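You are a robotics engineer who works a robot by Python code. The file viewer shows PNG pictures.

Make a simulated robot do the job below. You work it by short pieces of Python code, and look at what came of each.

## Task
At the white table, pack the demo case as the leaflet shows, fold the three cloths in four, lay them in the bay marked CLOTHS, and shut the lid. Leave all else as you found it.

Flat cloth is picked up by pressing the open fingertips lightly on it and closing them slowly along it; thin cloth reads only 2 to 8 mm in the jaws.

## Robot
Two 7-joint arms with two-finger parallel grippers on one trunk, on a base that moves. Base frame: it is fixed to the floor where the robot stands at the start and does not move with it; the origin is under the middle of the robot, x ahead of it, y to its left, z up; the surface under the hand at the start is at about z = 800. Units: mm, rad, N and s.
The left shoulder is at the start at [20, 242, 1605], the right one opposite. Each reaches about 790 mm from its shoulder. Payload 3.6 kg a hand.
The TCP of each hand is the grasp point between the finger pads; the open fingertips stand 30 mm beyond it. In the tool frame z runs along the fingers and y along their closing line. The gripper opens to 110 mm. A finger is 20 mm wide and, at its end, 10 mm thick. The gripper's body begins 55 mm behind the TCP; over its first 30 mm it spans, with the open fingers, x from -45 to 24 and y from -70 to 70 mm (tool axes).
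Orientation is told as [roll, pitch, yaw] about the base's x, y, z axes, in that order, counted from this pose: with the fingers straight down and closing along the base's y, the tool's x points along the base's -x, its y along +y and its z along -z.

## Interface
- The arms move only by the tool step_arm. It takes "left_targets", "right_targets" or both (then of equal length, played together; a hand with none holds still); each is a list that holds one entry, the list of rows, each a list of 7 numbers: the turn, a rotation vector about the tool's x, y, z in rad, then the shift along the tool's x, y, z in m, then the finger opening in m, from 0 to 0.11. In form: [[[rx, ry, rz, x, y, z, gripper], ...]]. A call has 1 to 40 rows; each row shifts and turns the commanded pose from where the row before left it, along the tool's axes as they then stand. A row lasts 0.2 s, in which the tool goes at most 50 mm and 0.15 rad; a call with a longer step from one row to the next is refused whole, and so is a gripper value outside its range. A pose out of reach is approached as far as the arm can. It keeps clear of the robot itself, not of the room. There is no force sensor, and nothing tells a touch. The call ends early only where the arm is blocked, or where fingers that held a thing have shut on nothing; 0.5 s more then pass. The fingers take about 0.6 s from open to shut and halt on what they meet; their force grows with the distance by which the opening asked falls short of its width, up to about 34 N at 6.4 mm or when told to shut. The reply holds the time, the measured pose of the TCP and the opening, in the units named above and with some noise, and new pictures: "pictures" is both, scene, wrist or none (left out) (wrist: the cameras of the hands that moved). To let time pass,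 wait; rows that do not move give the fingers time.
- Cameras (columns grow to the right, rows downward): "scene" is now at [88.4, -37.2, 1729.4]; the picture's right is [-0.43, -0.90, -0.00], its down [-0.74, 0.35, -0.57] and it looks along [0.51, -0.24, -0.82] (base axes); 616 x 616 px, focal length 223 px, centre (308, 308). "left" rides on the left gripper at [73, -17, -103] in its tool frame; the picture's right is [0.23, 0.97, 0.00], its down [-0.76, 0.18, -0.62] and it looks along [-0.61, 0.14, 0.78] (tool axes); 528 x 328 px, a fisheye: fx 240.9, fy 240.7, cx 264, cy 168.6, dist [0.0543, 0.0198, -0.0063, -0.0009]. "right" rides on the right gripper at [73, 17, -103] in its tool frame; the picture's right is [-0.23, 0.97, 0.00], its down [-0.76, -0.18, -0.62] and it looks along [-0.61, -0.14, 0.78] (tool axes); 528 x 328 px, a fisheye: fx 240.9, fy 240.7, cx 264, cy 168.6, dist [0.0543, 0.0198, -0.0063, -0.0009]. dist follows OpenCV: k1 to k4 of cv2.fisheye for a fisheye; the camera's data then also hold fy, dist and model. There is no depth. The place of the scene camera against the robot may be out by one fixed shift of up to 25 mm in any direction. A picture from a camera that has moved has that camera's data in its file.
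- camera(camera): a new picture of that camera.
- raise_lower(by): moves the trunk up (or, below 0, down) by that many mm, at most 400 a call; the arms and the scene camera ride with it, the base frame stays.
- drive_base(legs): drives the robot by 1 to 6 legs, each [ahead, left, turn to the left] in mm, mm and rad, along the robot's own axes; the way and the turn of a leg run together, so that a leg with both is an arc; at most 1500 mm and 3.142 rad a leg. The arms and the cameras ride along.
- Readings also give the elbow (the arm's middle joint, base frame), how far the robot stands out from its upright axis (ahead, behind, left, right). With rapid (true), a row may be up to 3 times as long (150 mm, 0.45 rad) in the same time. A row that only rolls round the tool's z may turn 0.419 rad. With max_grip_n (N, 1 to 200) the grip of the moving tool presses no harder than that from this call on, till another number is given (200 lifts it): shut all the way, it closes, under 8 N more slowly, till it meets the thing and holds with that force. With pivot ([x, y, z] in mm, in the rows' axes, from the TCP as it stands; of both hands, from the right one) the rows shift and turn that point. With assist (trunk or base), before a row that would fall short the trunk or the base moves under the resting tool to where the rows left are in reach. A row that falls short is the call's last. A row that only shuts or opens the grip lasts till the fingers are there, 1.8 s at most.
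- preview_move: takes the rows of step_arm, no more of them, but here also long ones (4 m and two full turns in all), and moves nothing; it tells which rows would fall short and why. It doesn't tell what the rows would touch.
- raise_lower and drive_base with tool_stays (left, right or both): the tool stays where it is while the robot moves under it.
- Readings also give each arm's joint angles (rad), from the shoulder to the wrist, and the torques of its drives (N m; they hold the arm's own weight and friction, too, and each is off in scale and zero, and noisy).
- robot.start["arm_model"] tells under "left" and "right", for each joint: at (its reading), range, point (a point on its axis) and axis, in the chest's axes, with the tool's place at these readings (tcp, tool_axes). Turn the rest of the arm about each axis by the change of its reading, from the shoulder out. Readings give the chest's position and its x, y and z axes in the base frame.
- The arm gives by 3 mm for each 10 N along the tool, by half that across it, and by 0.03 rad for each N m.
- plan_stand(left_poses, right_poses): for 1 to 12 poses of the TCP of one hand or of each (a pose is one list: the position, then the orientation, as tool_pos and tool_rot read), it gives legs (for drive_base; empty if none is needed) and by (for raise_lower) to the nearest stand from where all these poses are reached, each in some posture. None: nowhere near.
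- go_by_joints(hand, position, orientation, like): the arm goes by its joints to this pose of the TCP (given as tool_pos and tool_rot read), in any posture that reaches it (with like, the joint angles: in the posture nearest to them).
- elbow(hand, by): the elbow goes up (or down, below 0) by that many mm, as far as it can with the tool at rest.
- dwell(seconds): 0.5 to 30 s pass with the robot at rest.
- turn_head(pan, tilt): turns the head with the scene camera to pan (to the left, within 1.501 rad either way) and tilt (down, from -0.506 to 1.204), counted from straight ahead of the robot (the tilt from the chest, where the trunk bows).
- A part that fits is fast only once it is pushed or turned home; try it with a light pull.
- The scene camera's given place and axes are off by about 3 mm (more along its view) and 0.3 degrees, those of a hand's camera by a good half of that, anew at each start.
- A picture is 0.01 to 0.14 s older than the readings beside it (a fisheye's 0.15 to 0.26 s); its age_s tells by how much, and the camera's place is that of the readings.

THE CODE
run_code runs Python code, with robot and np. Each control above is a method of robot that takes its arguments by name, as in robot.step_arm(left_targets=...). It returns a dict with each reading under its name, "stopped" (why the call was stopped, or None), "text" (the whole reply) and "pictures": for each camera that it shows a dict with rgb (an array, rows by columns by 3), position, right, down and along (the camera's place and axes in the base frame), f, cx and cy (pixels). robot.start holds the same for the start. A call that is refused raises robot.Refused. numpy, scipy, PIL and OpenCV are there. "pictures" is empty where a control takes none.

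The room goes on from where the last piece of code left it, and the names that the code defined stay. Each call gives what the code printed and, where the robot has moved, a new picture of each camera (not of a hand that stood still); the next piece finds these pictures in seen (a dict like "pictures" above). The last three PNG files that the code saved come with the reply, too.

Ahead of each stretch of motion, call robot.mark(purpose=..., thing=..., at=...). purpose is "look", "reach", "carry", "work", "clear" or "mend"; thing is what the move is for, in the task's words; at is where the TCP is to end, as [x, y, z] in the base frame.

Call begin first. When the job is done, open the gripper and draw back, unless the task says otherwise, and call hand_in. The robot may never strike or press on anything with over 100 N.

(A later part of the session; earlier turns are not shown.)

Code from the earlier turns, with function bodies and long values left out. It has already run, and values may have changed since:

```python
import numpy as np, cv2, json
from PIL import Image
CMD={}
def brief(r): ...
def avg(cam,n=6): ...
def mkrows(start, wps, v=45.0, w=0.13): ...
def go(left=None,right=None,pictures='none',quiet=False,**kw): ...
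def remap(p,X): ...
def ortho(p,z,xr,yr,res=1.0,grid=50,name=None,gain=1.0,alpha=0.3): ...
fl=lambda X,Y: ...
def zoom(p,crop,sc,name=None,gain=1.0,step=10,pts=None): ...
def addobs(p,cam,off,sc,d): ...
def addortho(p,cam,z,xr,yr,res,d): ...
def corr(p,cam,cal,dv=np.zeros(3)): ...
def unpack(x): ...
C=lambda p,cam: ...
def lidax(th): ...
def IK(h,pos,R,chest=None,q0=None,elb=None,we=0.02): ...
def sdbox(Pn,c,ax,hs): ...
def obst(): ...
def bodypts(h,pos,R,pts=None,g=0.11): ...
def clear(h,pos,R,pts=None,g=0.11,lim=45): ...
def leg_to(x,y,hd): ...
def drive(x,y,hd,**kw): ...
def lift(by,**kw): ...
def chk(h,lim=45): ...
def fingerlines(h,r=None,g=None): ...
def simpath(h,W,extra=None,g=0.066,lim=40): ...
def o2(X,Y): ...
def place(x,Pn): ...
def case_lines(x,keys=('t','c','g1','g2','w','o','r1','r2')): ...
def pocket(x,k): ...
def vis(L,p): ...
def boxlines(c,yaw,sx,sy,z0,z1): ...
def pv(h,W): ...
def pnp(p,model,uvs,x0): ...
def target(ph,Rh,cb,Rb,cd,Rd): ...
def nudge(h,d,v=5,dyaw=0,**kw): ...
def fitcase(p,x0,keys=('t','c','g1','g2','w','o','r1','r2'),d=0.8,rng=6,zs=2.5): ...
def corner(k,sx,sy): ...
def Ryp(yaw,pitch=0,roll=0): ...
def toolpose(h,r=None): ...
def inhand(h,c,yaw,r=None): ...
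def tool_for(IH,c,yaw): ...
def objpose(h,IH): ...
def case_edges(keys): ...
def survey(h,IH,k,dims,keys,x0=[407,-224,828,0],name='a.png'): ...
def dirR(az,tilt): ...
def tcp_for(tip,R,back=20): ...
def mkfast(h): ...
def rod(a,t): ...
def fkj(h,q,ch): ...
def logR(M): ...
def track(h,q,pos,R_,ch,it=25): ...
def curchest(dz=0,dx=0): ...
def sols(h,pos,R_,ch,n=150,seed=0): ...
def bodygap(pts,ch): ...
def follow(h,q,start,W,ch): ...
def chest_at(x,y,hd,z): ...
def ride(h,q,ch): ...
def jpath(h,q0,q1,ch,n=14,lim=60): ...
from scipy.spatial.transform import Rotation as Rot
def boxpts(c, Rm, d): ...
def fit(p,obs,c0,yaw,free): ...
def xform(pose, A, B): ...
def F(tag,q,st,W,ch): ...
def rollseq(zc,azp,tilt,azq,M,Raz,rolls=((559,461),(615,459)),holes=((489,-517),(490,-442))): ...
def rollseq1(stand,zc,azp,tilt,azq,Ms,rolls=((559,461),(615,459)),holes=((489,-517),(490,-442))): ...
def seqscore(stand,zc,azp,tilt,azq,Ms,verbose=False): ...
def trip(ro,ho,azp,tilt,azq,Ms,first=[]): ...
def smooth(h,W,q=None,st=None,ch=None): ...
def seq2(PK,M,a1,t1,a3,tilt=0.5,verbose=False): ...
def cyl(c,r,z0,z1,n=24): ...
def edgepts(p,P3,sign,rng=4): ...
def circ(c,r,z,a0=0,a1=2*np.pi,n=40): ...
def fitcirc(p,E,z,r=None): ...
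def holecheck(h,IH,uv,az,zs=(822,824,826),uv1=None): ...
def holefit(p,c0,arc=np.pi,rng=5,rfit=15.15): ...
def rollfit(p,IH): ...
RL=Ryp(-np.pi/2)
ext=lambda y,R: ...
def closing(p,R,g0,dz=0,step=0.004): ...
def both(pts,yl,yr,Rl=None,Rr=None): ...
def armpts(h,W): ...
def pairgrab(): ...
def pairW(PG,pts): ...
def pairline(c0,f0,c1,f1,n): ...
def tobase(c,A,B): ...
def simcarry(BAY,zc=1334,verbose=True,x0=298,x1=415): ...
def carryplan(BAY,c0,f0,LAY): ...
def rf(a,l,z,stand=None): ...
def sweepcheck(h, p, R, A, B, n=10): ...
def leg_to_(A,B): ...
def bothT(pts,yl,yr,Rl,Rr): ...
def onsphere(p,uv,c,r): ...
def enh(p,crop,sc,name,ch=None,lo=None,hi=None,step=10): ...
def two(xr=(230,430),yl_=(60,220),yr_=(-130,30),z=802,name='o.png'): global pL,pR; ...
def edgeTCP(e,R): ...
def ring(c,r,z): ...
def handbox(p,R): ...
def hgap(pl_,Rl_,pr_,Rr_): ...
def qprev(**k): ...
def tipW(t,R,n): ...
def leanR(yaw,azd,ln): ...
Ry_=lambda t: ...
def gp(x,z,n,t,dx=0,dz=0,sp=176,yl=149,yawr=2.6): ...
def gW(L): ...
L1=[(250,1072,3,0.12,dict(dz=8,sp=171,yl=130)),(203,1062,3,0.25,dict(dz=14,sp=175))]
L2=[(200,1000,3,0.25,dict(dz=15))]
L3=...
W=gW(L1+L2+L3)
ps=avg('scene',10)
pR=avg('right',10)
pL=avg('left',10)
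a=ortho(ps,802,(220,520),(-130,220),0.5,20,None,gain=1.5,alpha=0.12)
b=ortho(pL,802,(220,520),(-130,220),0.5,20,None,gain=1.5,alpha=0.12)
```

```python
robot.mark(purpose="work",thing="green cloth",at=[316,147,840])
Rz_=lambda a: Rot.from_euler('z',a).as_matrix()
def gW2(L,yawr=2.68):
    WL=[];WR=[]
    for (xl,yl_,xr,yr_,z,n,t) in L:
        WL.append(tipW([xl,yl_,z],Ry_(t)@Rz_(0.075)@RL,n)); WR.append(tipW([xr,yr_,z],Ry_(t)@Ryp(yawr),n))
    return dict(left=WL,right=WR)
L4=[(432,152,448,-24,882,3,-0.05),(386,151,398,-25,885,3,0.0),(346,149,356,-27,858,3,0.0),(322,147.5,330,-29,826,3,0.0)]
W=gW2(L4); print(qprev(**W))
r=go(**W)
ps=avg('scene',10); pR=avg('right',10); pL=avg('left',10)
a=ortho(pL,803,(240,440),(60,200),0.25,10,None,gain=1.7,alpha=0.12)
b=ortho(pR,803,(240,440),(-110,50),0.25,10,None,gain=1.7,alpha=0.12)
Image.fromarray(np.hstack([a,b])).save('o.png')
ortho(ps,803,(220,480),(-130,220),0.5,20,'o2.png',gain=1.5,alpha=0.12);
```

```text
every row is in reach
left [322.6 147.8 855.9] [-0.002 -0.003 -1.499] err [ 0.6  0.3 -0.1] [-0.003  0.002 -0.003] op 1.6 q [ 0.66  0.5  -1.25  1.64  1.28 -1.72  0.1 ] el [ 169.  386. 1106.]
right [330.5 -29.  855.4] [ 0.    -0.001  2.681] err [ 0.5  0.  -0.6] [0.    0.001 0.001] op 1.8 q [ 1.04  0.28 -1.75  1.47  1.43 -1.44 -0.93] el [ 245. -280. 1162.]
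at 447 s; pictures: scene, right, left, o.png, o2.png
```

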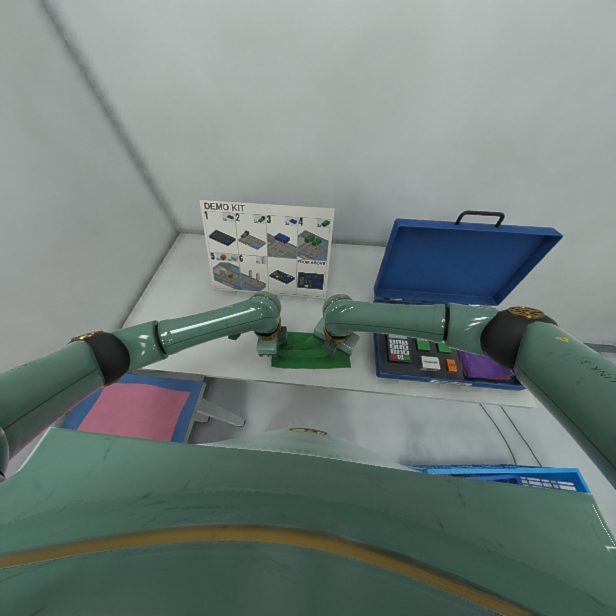

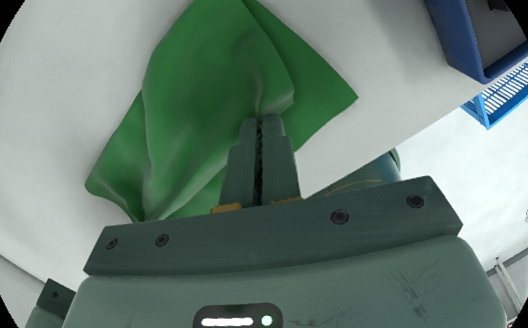

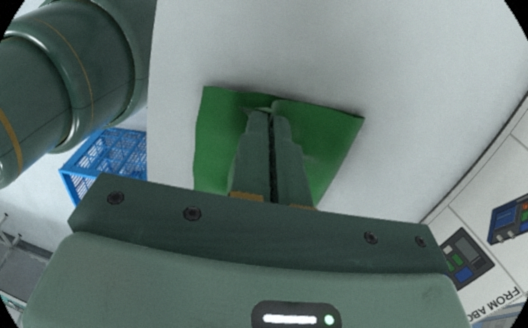

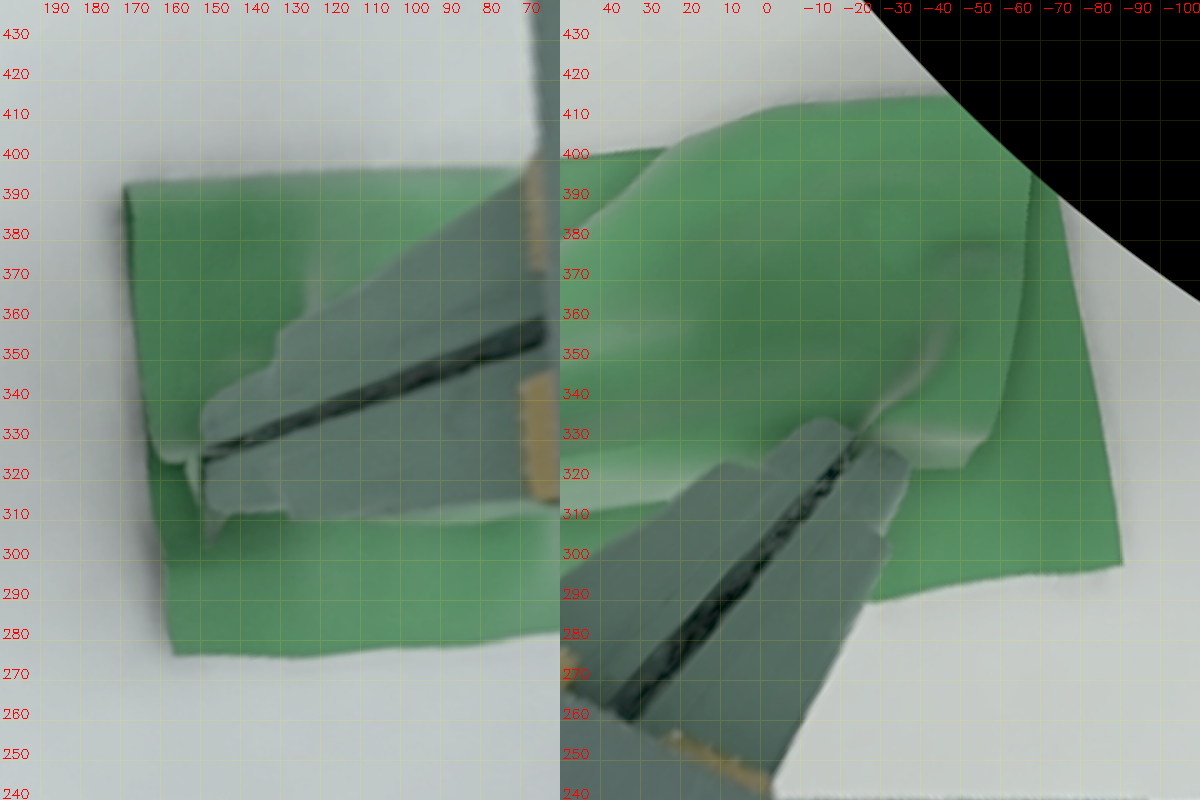

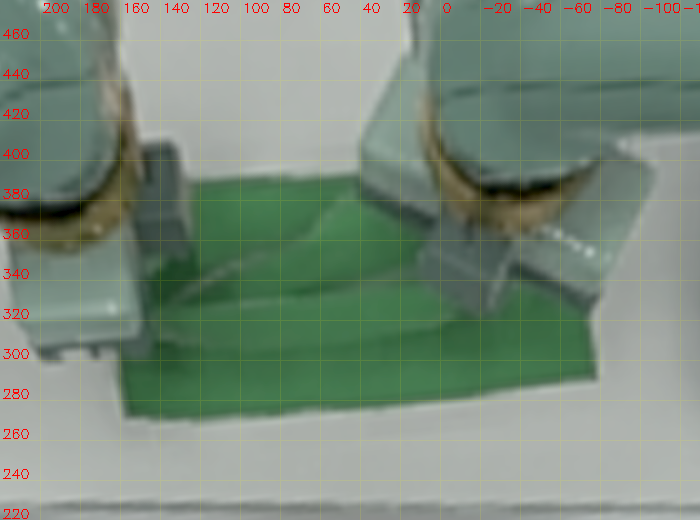

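```python
W=gW2([(319,147.3,316,-30,814,2,0.0),(318,147,312,-30.5,806,2,0.0)],yawr=2.75)
r=go(**W)
def look2(xr=(240,440),z=803):
    global ps,pL,pR
    ps=avg('scene',10); pR=avg('right',10); pL=avg('left',10)
    a=ortho(pL,z,xr,(60,200),0.25,10,None,gain=1.7,alpha=0.12)
    b=ortho(pR,z,xr,(-110,50),0.25,10,None,gain=1.7,alpha=0.12)
    Image.fromarray(np.hstack([a,b])).save('o.png')
    ortho(ps,803,(220,480),(-130,220),0.5,20,'o2.png',gain=1.5,alpha=0.12)
look2()
```

```text
left [319.4 147.  839.5] [ 0.003 -0.005 -1.501] err [1.4 0.  3.5] [-0.005 -0.003 -0.005] op 1.6 q [ 0.64  0.48 -1.25  1.6   1.23 -1.67  0.06] el [ 164.  382. 1100.]
right [312.7 -30.2 837.4] [-0.002  0.     2.751] err [0.7 0.3 1.4] [ 0.002 -0.001  0.001] op 1.8 q [ 1.    0.28 -1.78  1.48  1.37 -1.4  -0.98] el [ 237. -281. 1151.]
at 448 s; pictures: scene, right, left, o.png, o2.png
```

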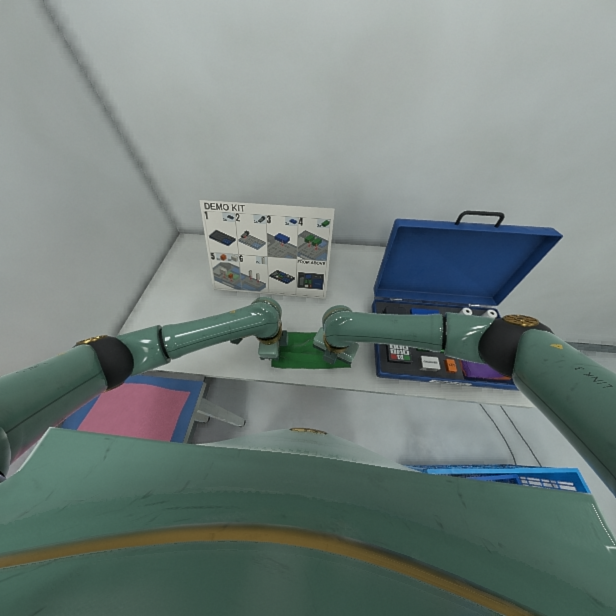

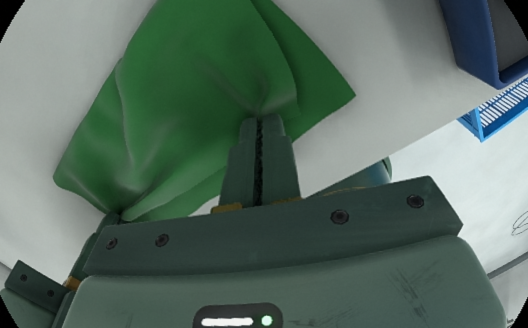

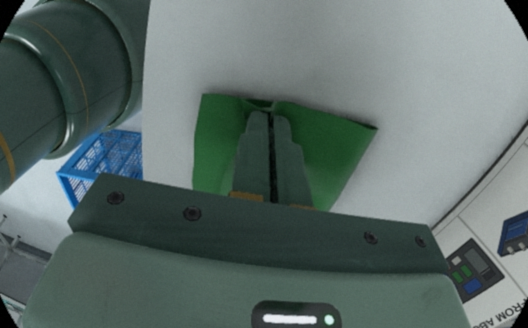

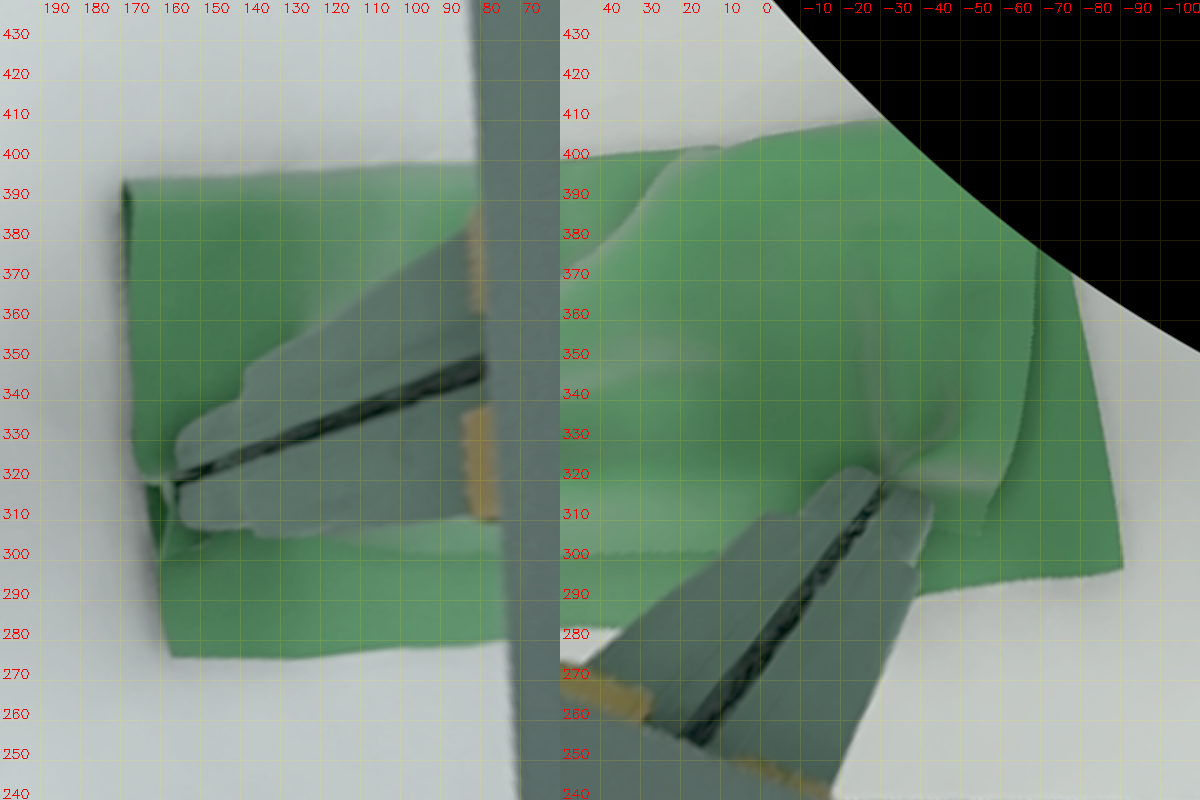

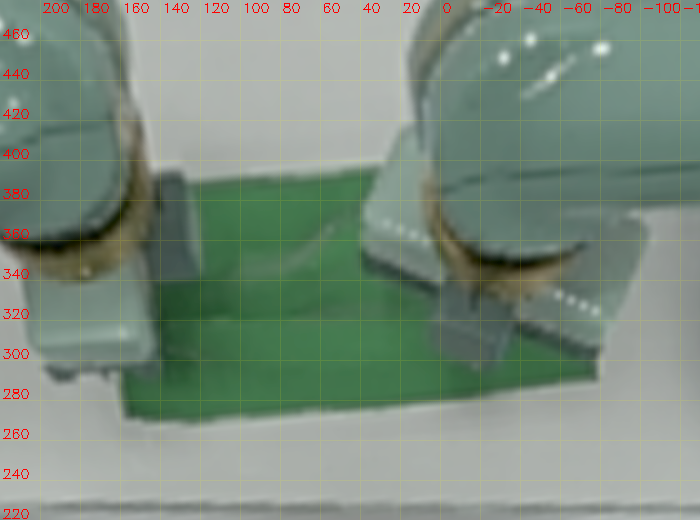

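```python
W=gW2([(313,146.5,308,-31,810,2,0.0),(313,146.5,308,-31,810,3,0.0)],yawr=2.75)
W['left'][1]['g']=0.030; W['right'][1]['g']=0.034
r=go(**W)
look2()
```

```text
left [313.7 146.3 839.3] [ 0.     0.005 -1.499] err [ 0.7 -0.2 -0.7] [ 0.005  0.    -0.003] op 30.4 q [ 0.64  0.48 -1.26  1.62  1.23 -1.69  0.09] el [ 163.  383. 1099.]
right [308.3 -31.1 840.2] [ 0.    -0.002  2.751] err [ 0.3 -0.1  0.2] [0.001 0.002 0.001] op 33.8 q [ 1.    0.29 -1.78  1.5   1.37 -1.41 -0.96] el [ 237. -284. 1152.]
at 455 s; pictures: scene, right, left, o.png, o2.png
```

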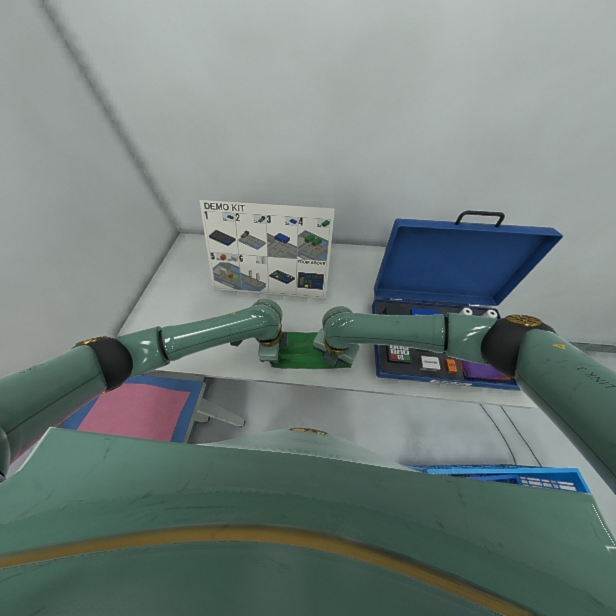

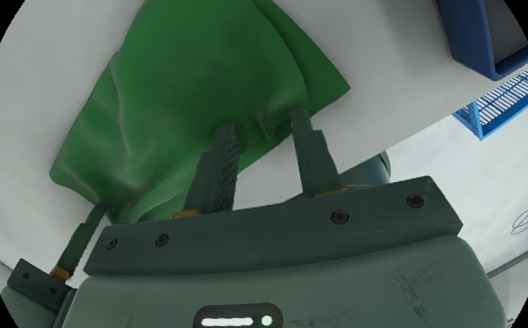

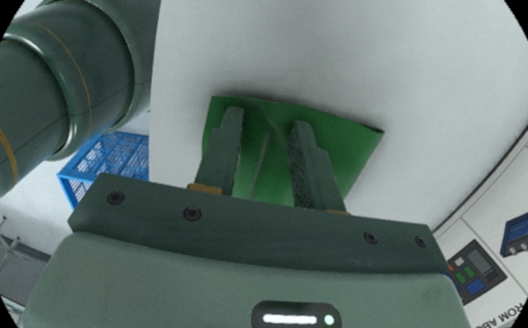

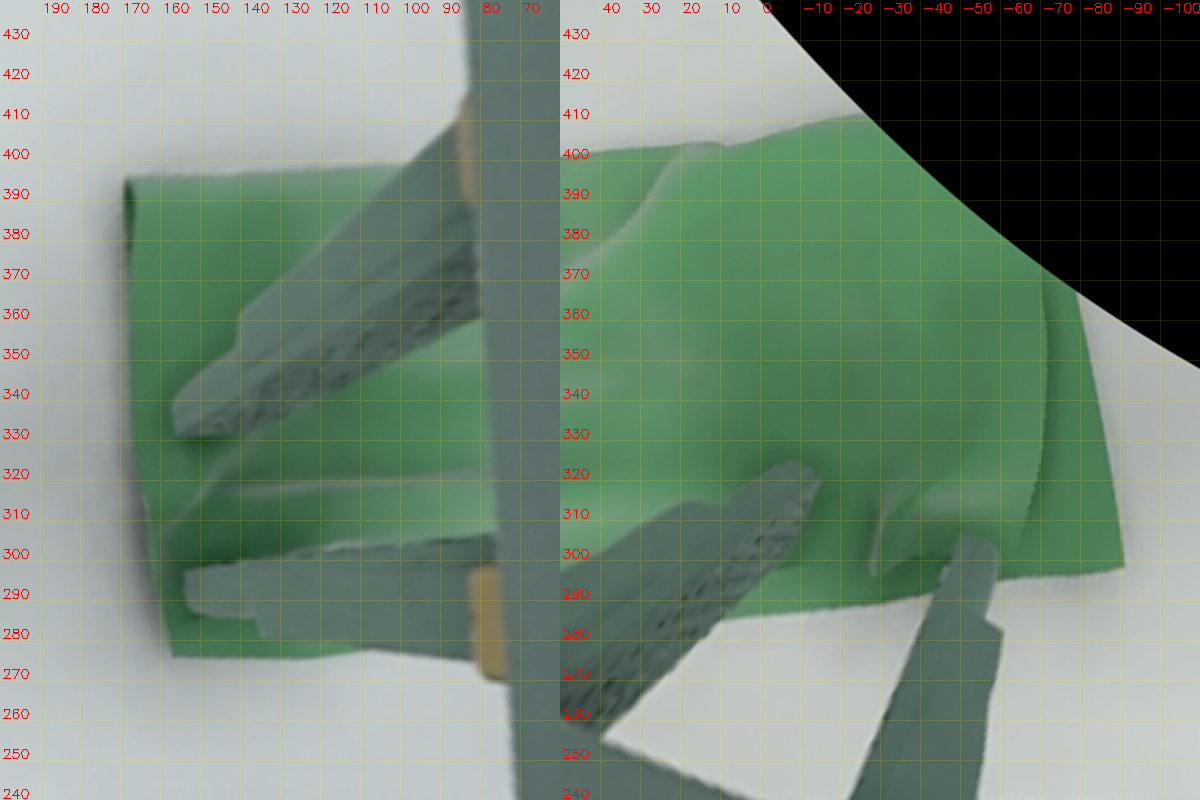

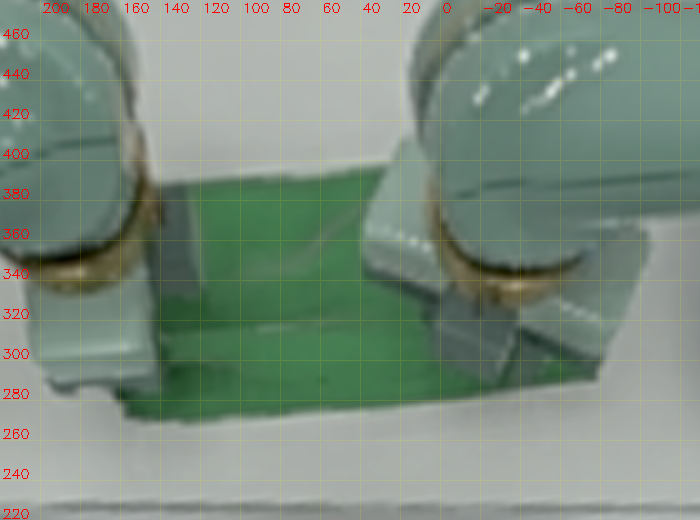

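```python
a=zoom(pL,(190,85,330,205),5,None,gain=2.1,step=0); b=zoom(pR,(215,60,360,180),5,None,gain=2.1,step=0)
Image.fromarray(np.hstack([a,b])).save('o.png')
zoom(pR,(40,130,240,235),6,'o2.png',gain=2.1,step=0);
```

```text
at 455 s; pictures: o.png, o2.png
```

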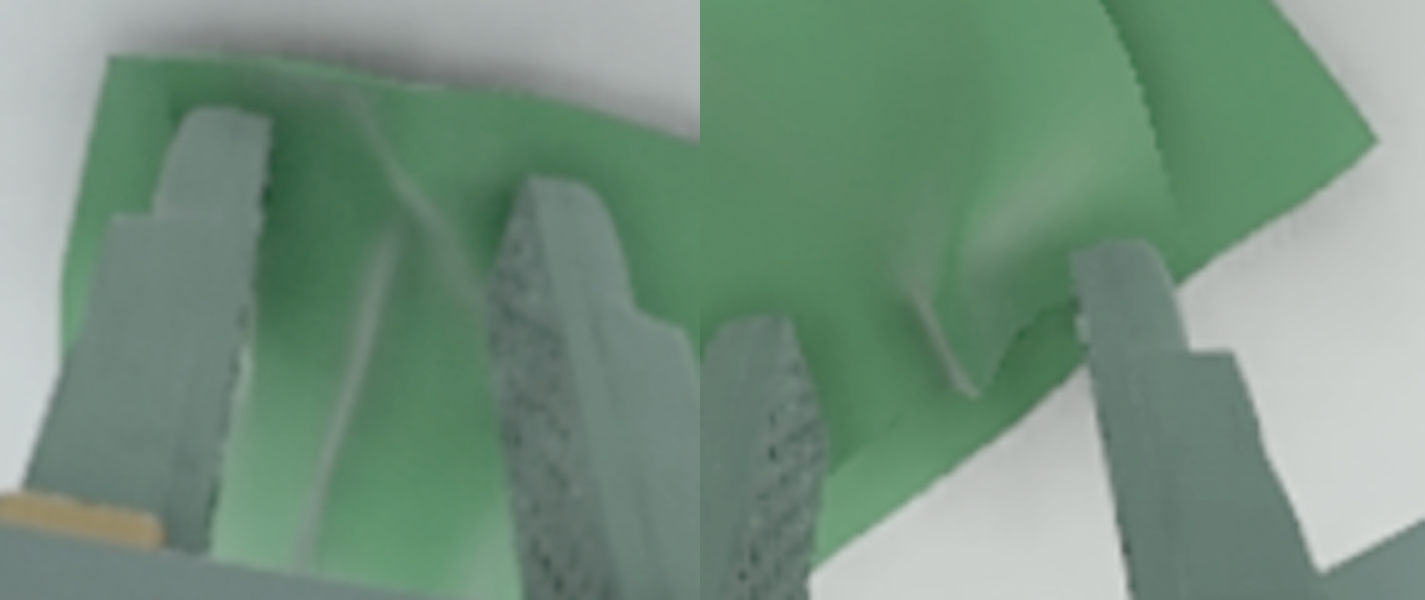

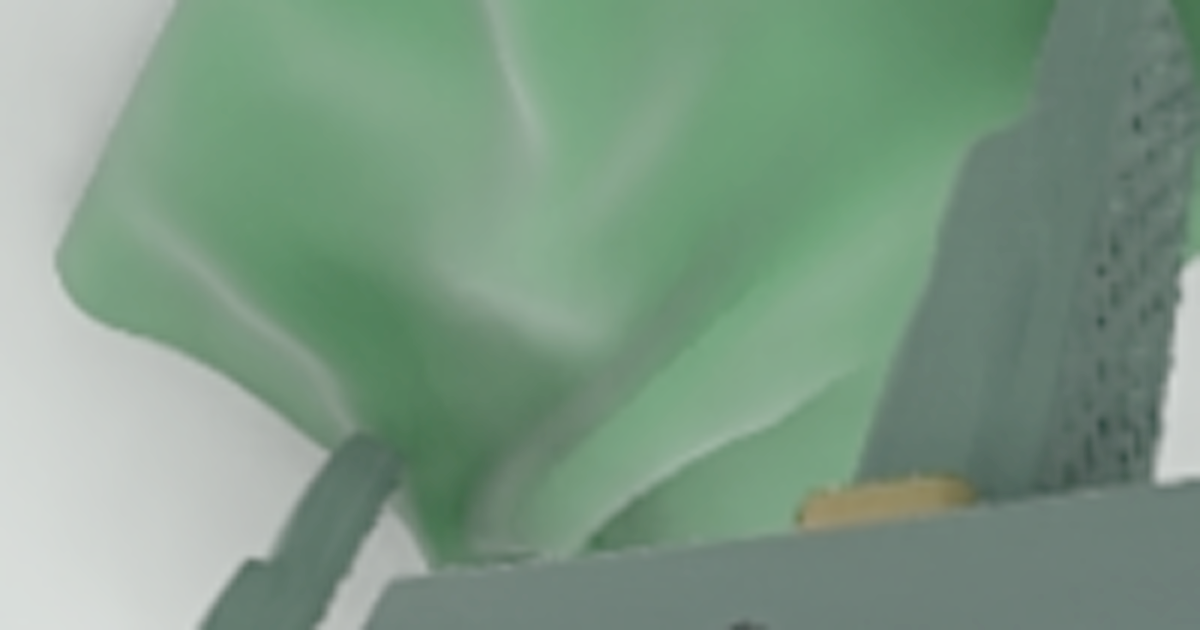

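```python
Rl=CMD['left'][1]
WL=[dict(p=[316,146.5,838],n=1),dict(p=[316,146.5,830.0],n=2),dict(p=[310,146,830.0],g=0.042,n=4)]
WR=[dict(p=[315,-32,839],n=1),dict(p=[315,-32,829.6],n=2),dict(p=[315,-43,829.6],R=Ryp(3.0),g=0.056,n=4)]
r=go(left=WL,right=WR)
look2()
```

```text
left [312.2 145.9 831.5] [ 0.005  0.002 -1.498] err [ 2.2 -0.1  1.5] [ 0.002 -0.005 -0.002] op 41.9 q [ 0.62  0.48 -1.26  1.6   1.2  -1.66  0.07] el [ 160.  380. 1097.]
right [314.9 -41.8 830.7] [-0.003 -0.004  2.998] err [-0.1  1.2  1.1] [ 0.004  0.004 -0.002] op 55.2 q [ 1.    0.3  -1.79  1.47  1.36 -1.36 -1.26] el [ 236. -288. 1152.]
at 456 s; pictures: scene, right, left, o.png, o2.png
```

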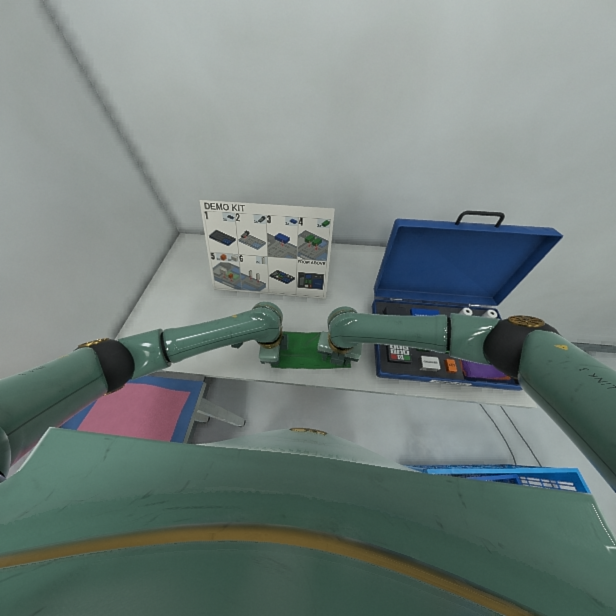

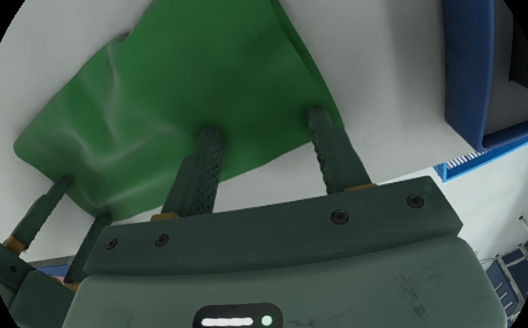

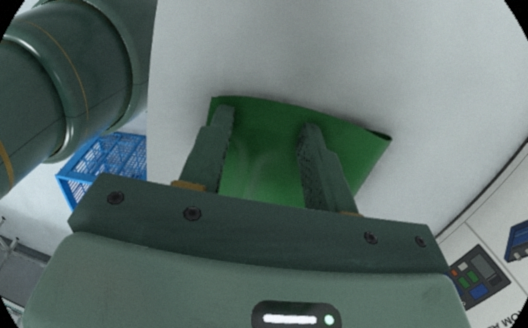

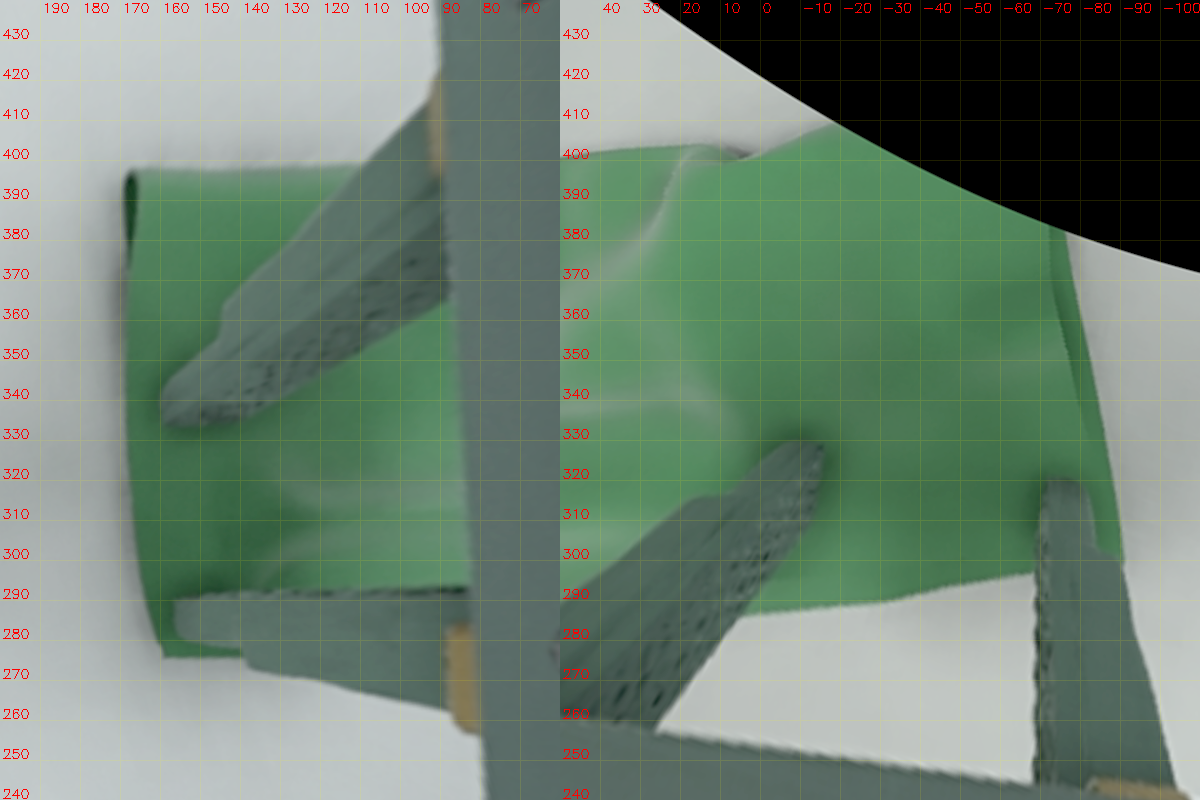

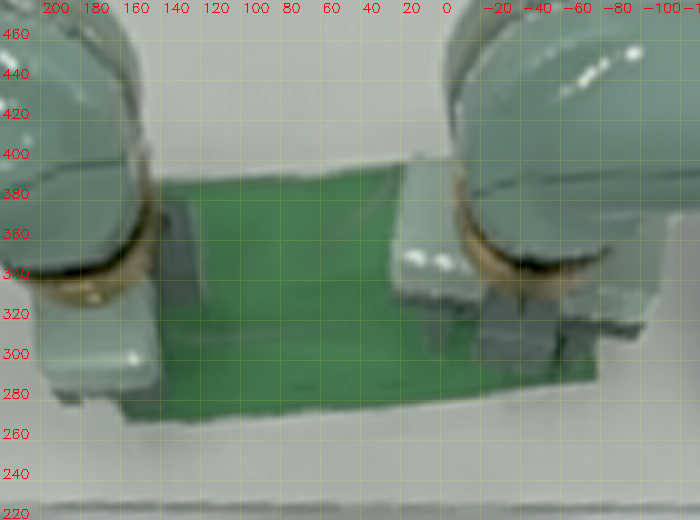

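```python
robot.mark(purpose="reach",thing="green cloth",at=[279,36,829])
RLp=Ryp(0.085,-0.47); RRp=Ryp(np.pi+0.085)
WL=[dict(p=[311,146,862],n=2),dict(p=[298,92,875],R=Ryp(-0.72,-0.2),g=0.044,n=6),dict(p=[277,36,846],R=RLp,n=6)]
WR=[dict(p=[315,-43,862],n=2),dict(p=[385,-5,872],R=Ryp(3.1),g=0.044,n=6),dict(p=[393,44,852],R=RRp,n=6)]
print(qprev(left=WL,right=WR))
psl=mkrows(CMD['left'],WL)[1]; psr=mkrows(CMD['right'],WR)[1]
print([hgap(a[0],a[1],b[0],b[1]) for a,b in zip(psl,psr)])
r=go(left=WL,right=WR)
pL=avg('left',10); pR=avg('right',10)
a=ortho(pL,801.5,(240,350),(-120,190),0.25,10,None,gain=1.8,alpha=0.15)
b=ortho(pR,804,(340,440),(-120,190),0.25,10,None,gain=1.8,alpha=0.15)
Image.fromarray(np.vstack([b,a])).save('o.png')
```

```text
every row is in reach
[np.float64(66.0), np.float64(66.0), np.float64(50.0), np.float64(37.0), np.float64(27.0), np.float64(20.0), np.float64(16.0), np.float64(18.0), np.float64(16.0), np.float64(16.0), np.float64(20.0), np.float64(29.0), np.float64(41.0), np.float64(56.0)]
left [277.3  36.2 845.4] [ 0.002 -0.473  0.087] err [ 0.3  0.2 -0.6] [ 0.002 -0.003  0.003] op 45.3 q [ 0.22  0.16 -1.12  1.69  0.33 -1.75  1.78] el [  62.  287. 1029.]
right [392.9  43.8 852.6] [ 0.004 -0.004 -3.058] err [-0.1 -0.2  0.6] [-0.004  0.004 -0.001] op 45.5 q [ 1.05 -0.05 -1.69  0.93  1.54 -1.4  -1.73] el [ 250. -176. 1164.]
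at 460 s; pictures: scene, right, left, o.png
```

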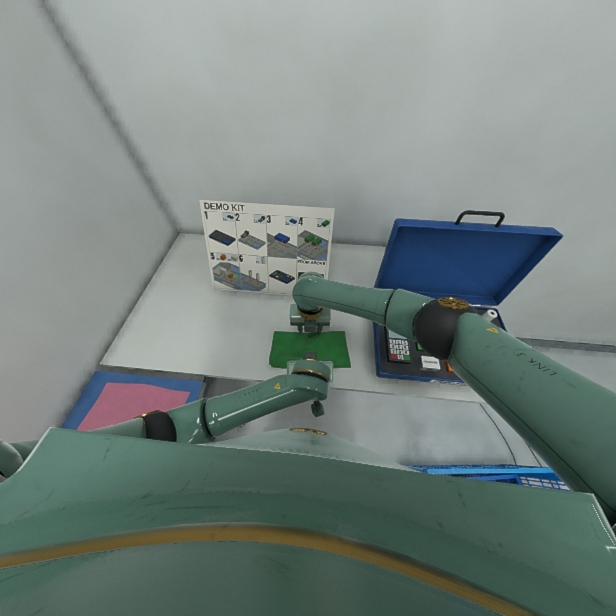

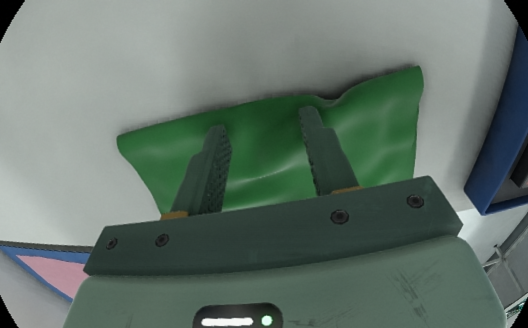

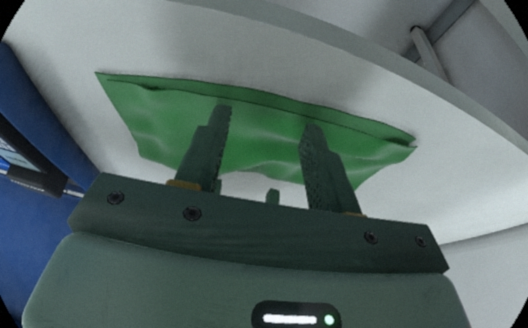

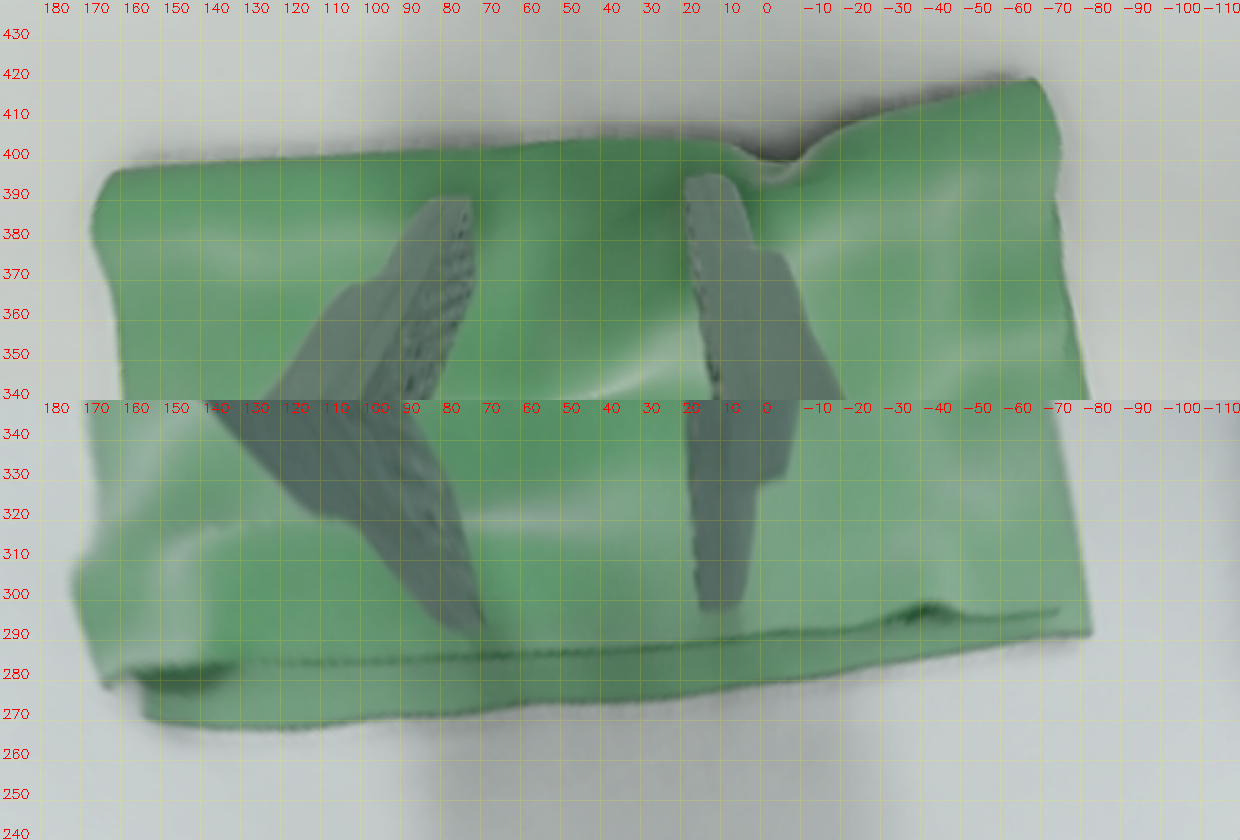

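```python
robot.mark(purpose="work",thing="green cloth",at=[277.5,33,827.5])
pl=[277.5,33.0,827.5]; pr=[396,45,827.6]
r=go(left=[dict(p=[277.5,33,834],n=2),dict(p=pl,n=2)],right=[dict(p=[396,45,836],n=2),dict(p=pr,n=2)])
p1=avg('left',6)
r=go(left=closing(pl,RLp,0.044),right=closing(pr,RRp,0.044))
pL=avg('left',6); pR=avg('right',6)
a=zoom(pL,(60,40,460,240),3,None,gain=1.8,step=0); b=zoom(pR,(60,40,460,240),3,None,gain=1.8,step=0)
Image.fromarray(np.vstack([b,a])).save('o.png')
ortho(p1,801.5,(240,350),(-120,190),0.25,10,'o2.png',gain=1.8,alpha=0.15);
```

```text
left [277.6  32.4 830.7] [-0.002 -0.471  0.087] err [ 0.1 -0.6  3.2] [-0.002 -0.001  0.001] op 42.1 q [ 0.24  0.15 -1.14  1.62  0.3  -1.69  1.77] el [  64.  283. 1030.]
right [396.3  45.5 830.7] [ 0.007  0.    -3.056] err [0.3 0.5 3.1] [-0.007 -0.001  0.001] op 42.8 q [ 1.   -0.12 -1.68  0.77  1.51 -1.34 -1.83] el [ 240. -156. 1155.]
!! time_s: 462.6
left_tool_pos: [277.4, 32.3, 831.0]
left_tool_rot: [-0.005, -0.473, 0.089]
left_opening: 36.8
left_joint angles: [0.232, 0.152, -1.136, 1.627, 0.297, -1.689, 1.772]
left_joint torques: [7.21, -4.82, 1.46, 6.4, -0.2, -0.06, -0.07]
left_elbow: [62.8, 284.1, 1028.8]
right_tool_pos: [396.7, 45.0, 831.1]
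right_tool_rot: [0.011, 0.003, -3.053]
right_opening: 34.3
right_joint angles: [1.005, -0.115, -1.684, 0.778, 1.504, -1.344, -1.826]
right_joint torques: [13.01, -4.96, 3.13, 0.89, -0.13, 0.15, -0.08]
right_elbow: [240.0, -157.1, 1155.1]
left joints allow a turn about the tool's z of: [5.76, -1.222]
right joints allow a turn about the tool's z of: [4.887, -1.047]
trunk travel left (down, up): [-449.0, 314.0]
robot x, y, heading: [-46.0, 18.0, 0.001]
stands out: [540.0, 320.0, 320.0, 300.0]
chest position: [-27.6, 21.4, 1334.9]
chest axes: [[0.9989, -0.0056, -0.0475], [0.0056, 1.0, 0.0], [0.0475, -0.0003, 0.9989]]
head pan, tilt: [0.099, 1.0]
stopped in row 2 (left hand): the held thing left the tool; the commanded pose is now the measured one
at 463 s; pictures: scene, right, left, o.png, o2.png
```

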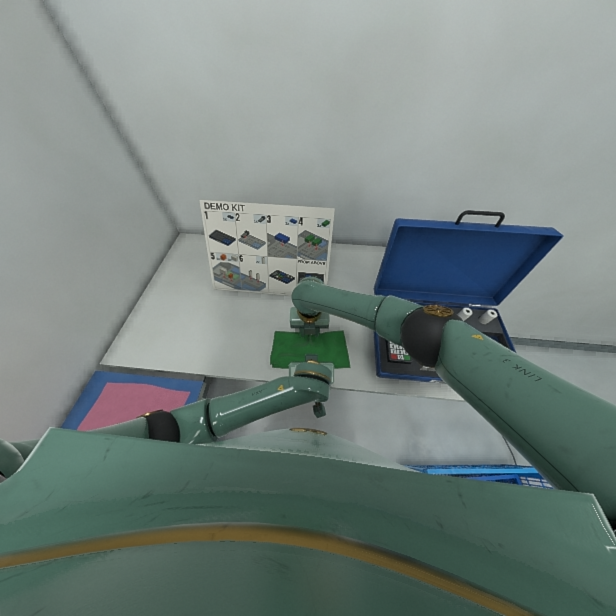

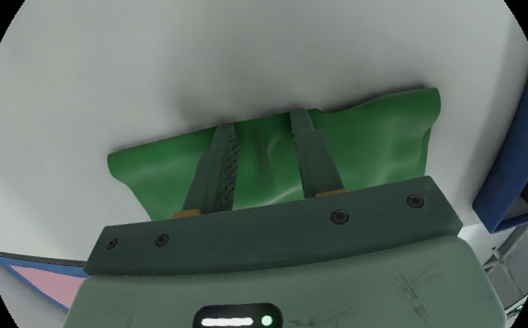

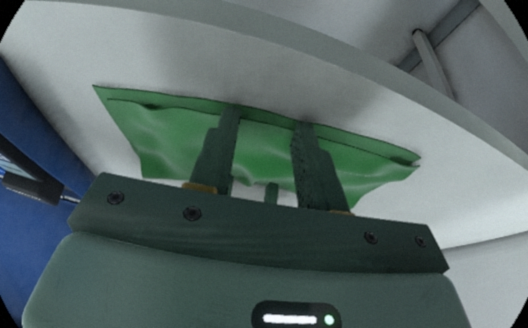

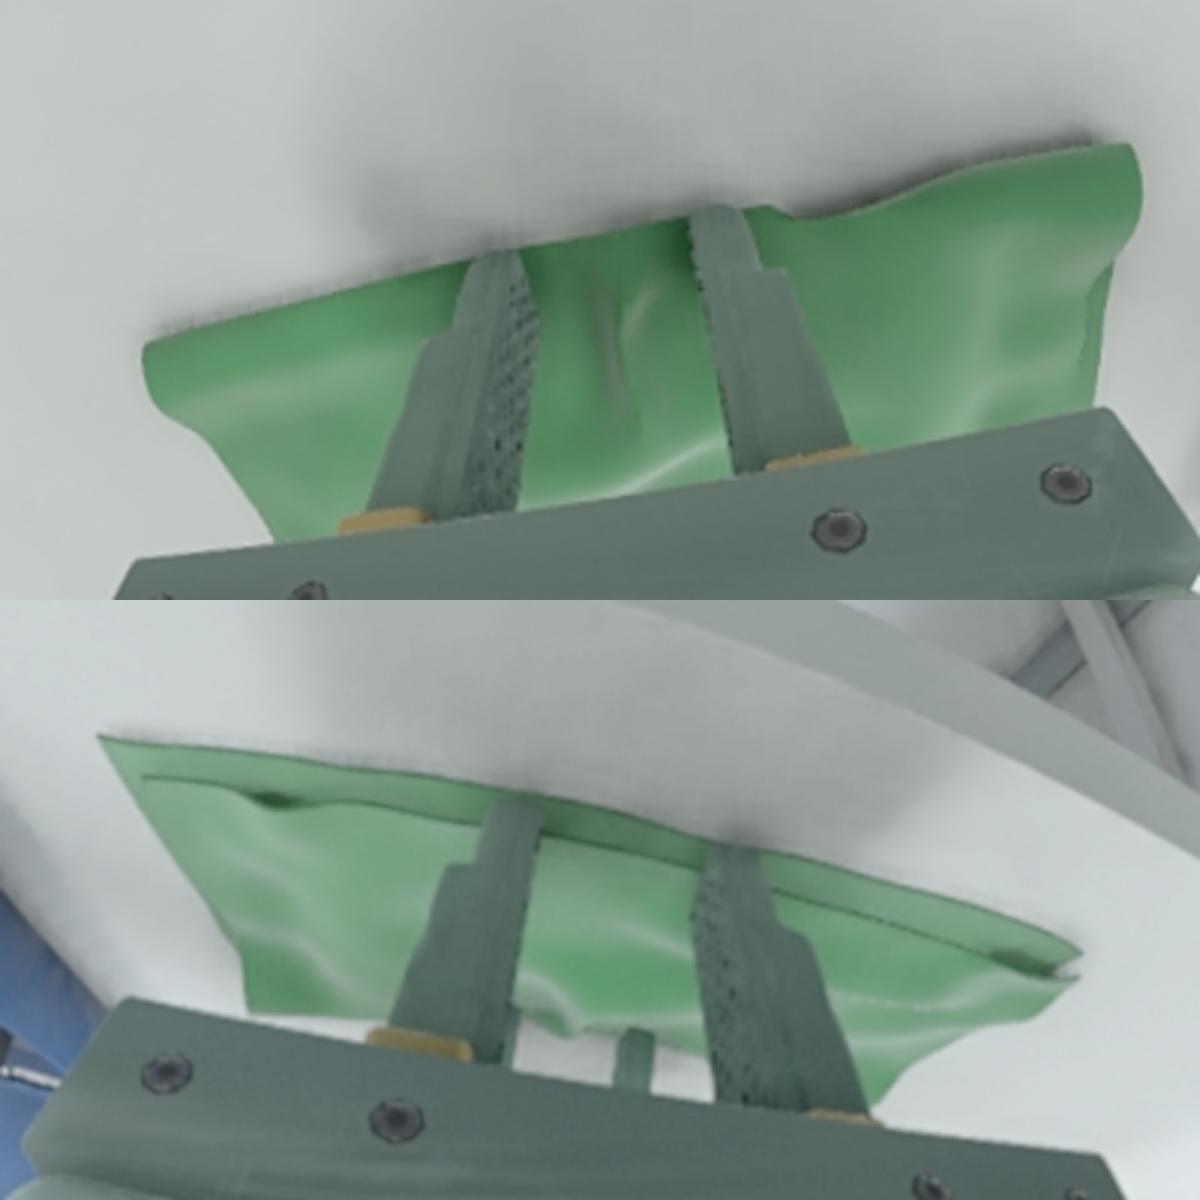

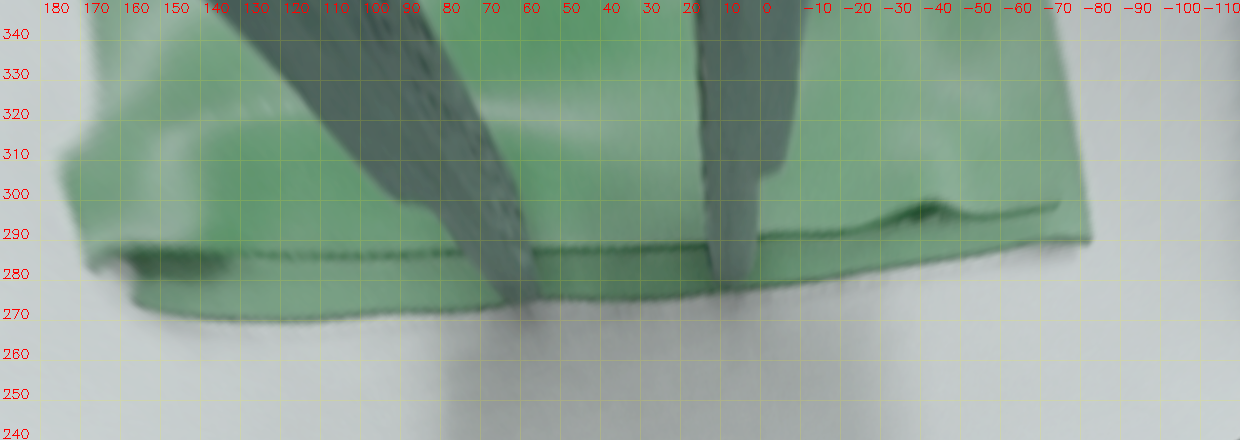

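```python
print(CMD)
CMD['left'][2]=0.037; CMD['right'][2]=0.034
pl=[281.0,33.0,827.6]; pr=[396.5,45,827.8]
r=go(left=[dict(p=[279,33,833],R=RLp,n=1),dict(p=[281,33,833],g=0.044,n=2),dict(p=pl,n=2)],right=[dict(n=3),dict(p=pr,R=RRp,n=2)])
p1=avg('left',6)
r=go(left=[dict(g=g,n=1) for g in (0.040,0.036,0.032,0.028,0.024)],right=[dict(g=g,n=1) for g in (0.034,0.034,0.030,0.027,0.024)])
pL=avg('left',6); pR=avg('right',6)
a=zoom(pL,(60,40,460,240),3,None,gain=1.8,step=0); b=zoom(pR,(60,40,460,240),3,None,gain=1.8,step=0)
Image.fromarray(np.vstack([b,a])).save('o.png')
ortho(p1,801.5,(240,350),(-120,190),0.25,10,'o2.png',gain=1.8,alpha=0.15);
```

```text
{'left': [array([277.4,  32.3, 831. ]), array([[-0.88668229, -0.08661267,  0.45419464],
       [-0.07912375,  0.99623212,  0.03551055],
       [-0.45555895, -0.00445101, -0.89019449]]), 0.0], 'right': [array([396.7,  45. , 831.1]), array([[ 0.99607375,  0.08843859,  0.00396127],
       [ 0.08847641, -0.99602089, -0.01069123],
       [ 0.003     ,  0.01099973, -0.999935  ]]), 0.0]}
left [281.6  32.7 830.9] [ 0.003 -0.475  0.086] err [ 0.6 -0.3  3.3] [ 0.003 -0.005  0.002] op 43.9 q [ 0.24  0.14 -1.13  1.61  0.3  -1.69  1.76] el [  66.  281. 1030.]
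right [396.8  44.9 830.9] [ 0.005  0.002 -3.055] err [ 0.3 -0.1  3.1] [-0.005 -0.002  0.002] op 34.5 q [ 1.   -0.12 -1.68  0.77  1.5  -1.34 -1.84] el [ 240. -157. 1155.]
!! time_s: 466.7
left_tool_pos: [282.4, 33.3, 831.2]
left_tool_rot: [0.009, -0.475, 0.079]
left_opening: 25.1
left_joint angles: [0.239, 0.145, -1.127, 1.616, 0.298, -1.691, 1.756]
left_joint torques: [7.91, -4.39, 2.02, 6.33, -0.22, -0.08, -0.06]
left_elbow: [65.0, 282.0, 1030.1]
right_tool_pos: [398.0, 43.7, 831.4]
right_tool_rot: [0.009, 0.004, -3.053]
right_opening: 25.1
right_joint angles: [1.005, -0.11, -1.681, 0.78, 1.503, -1.342, -1.829]
right_joint torques: [13.63, -5.46, 3.17, 0.78, -0.2, 0.08, -0.08]
right_elbow: [240.9, -158.0, 1155.0]
left joints allow a turn about the tool's z of: [5.76, -1.047]
right joints allow a turn about the tool's z of: [4.887, -1.047]
trunk travel left (down, up): [-449.0, 314.0]
robot x, y, heading: [-46.0, 18.0, 0.001]
stands out: [540.0, 320.0, 320.0, 300.0]
chest position: [-27.8, 21.3, 1334.8]
chest axes: [[0.9989, -0.0056, -0.0474], [0.0057, 1.0, 0.0], [0.0474, -0.0002, 0.9989]]
head pan, tilt: [0.099, 1.0]
stopped in row 5 (left hand): the held thing left the tool; the commanded pose is now the measured one
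at 467 s; pictures: scene, right, left, o.png, o2.png
```

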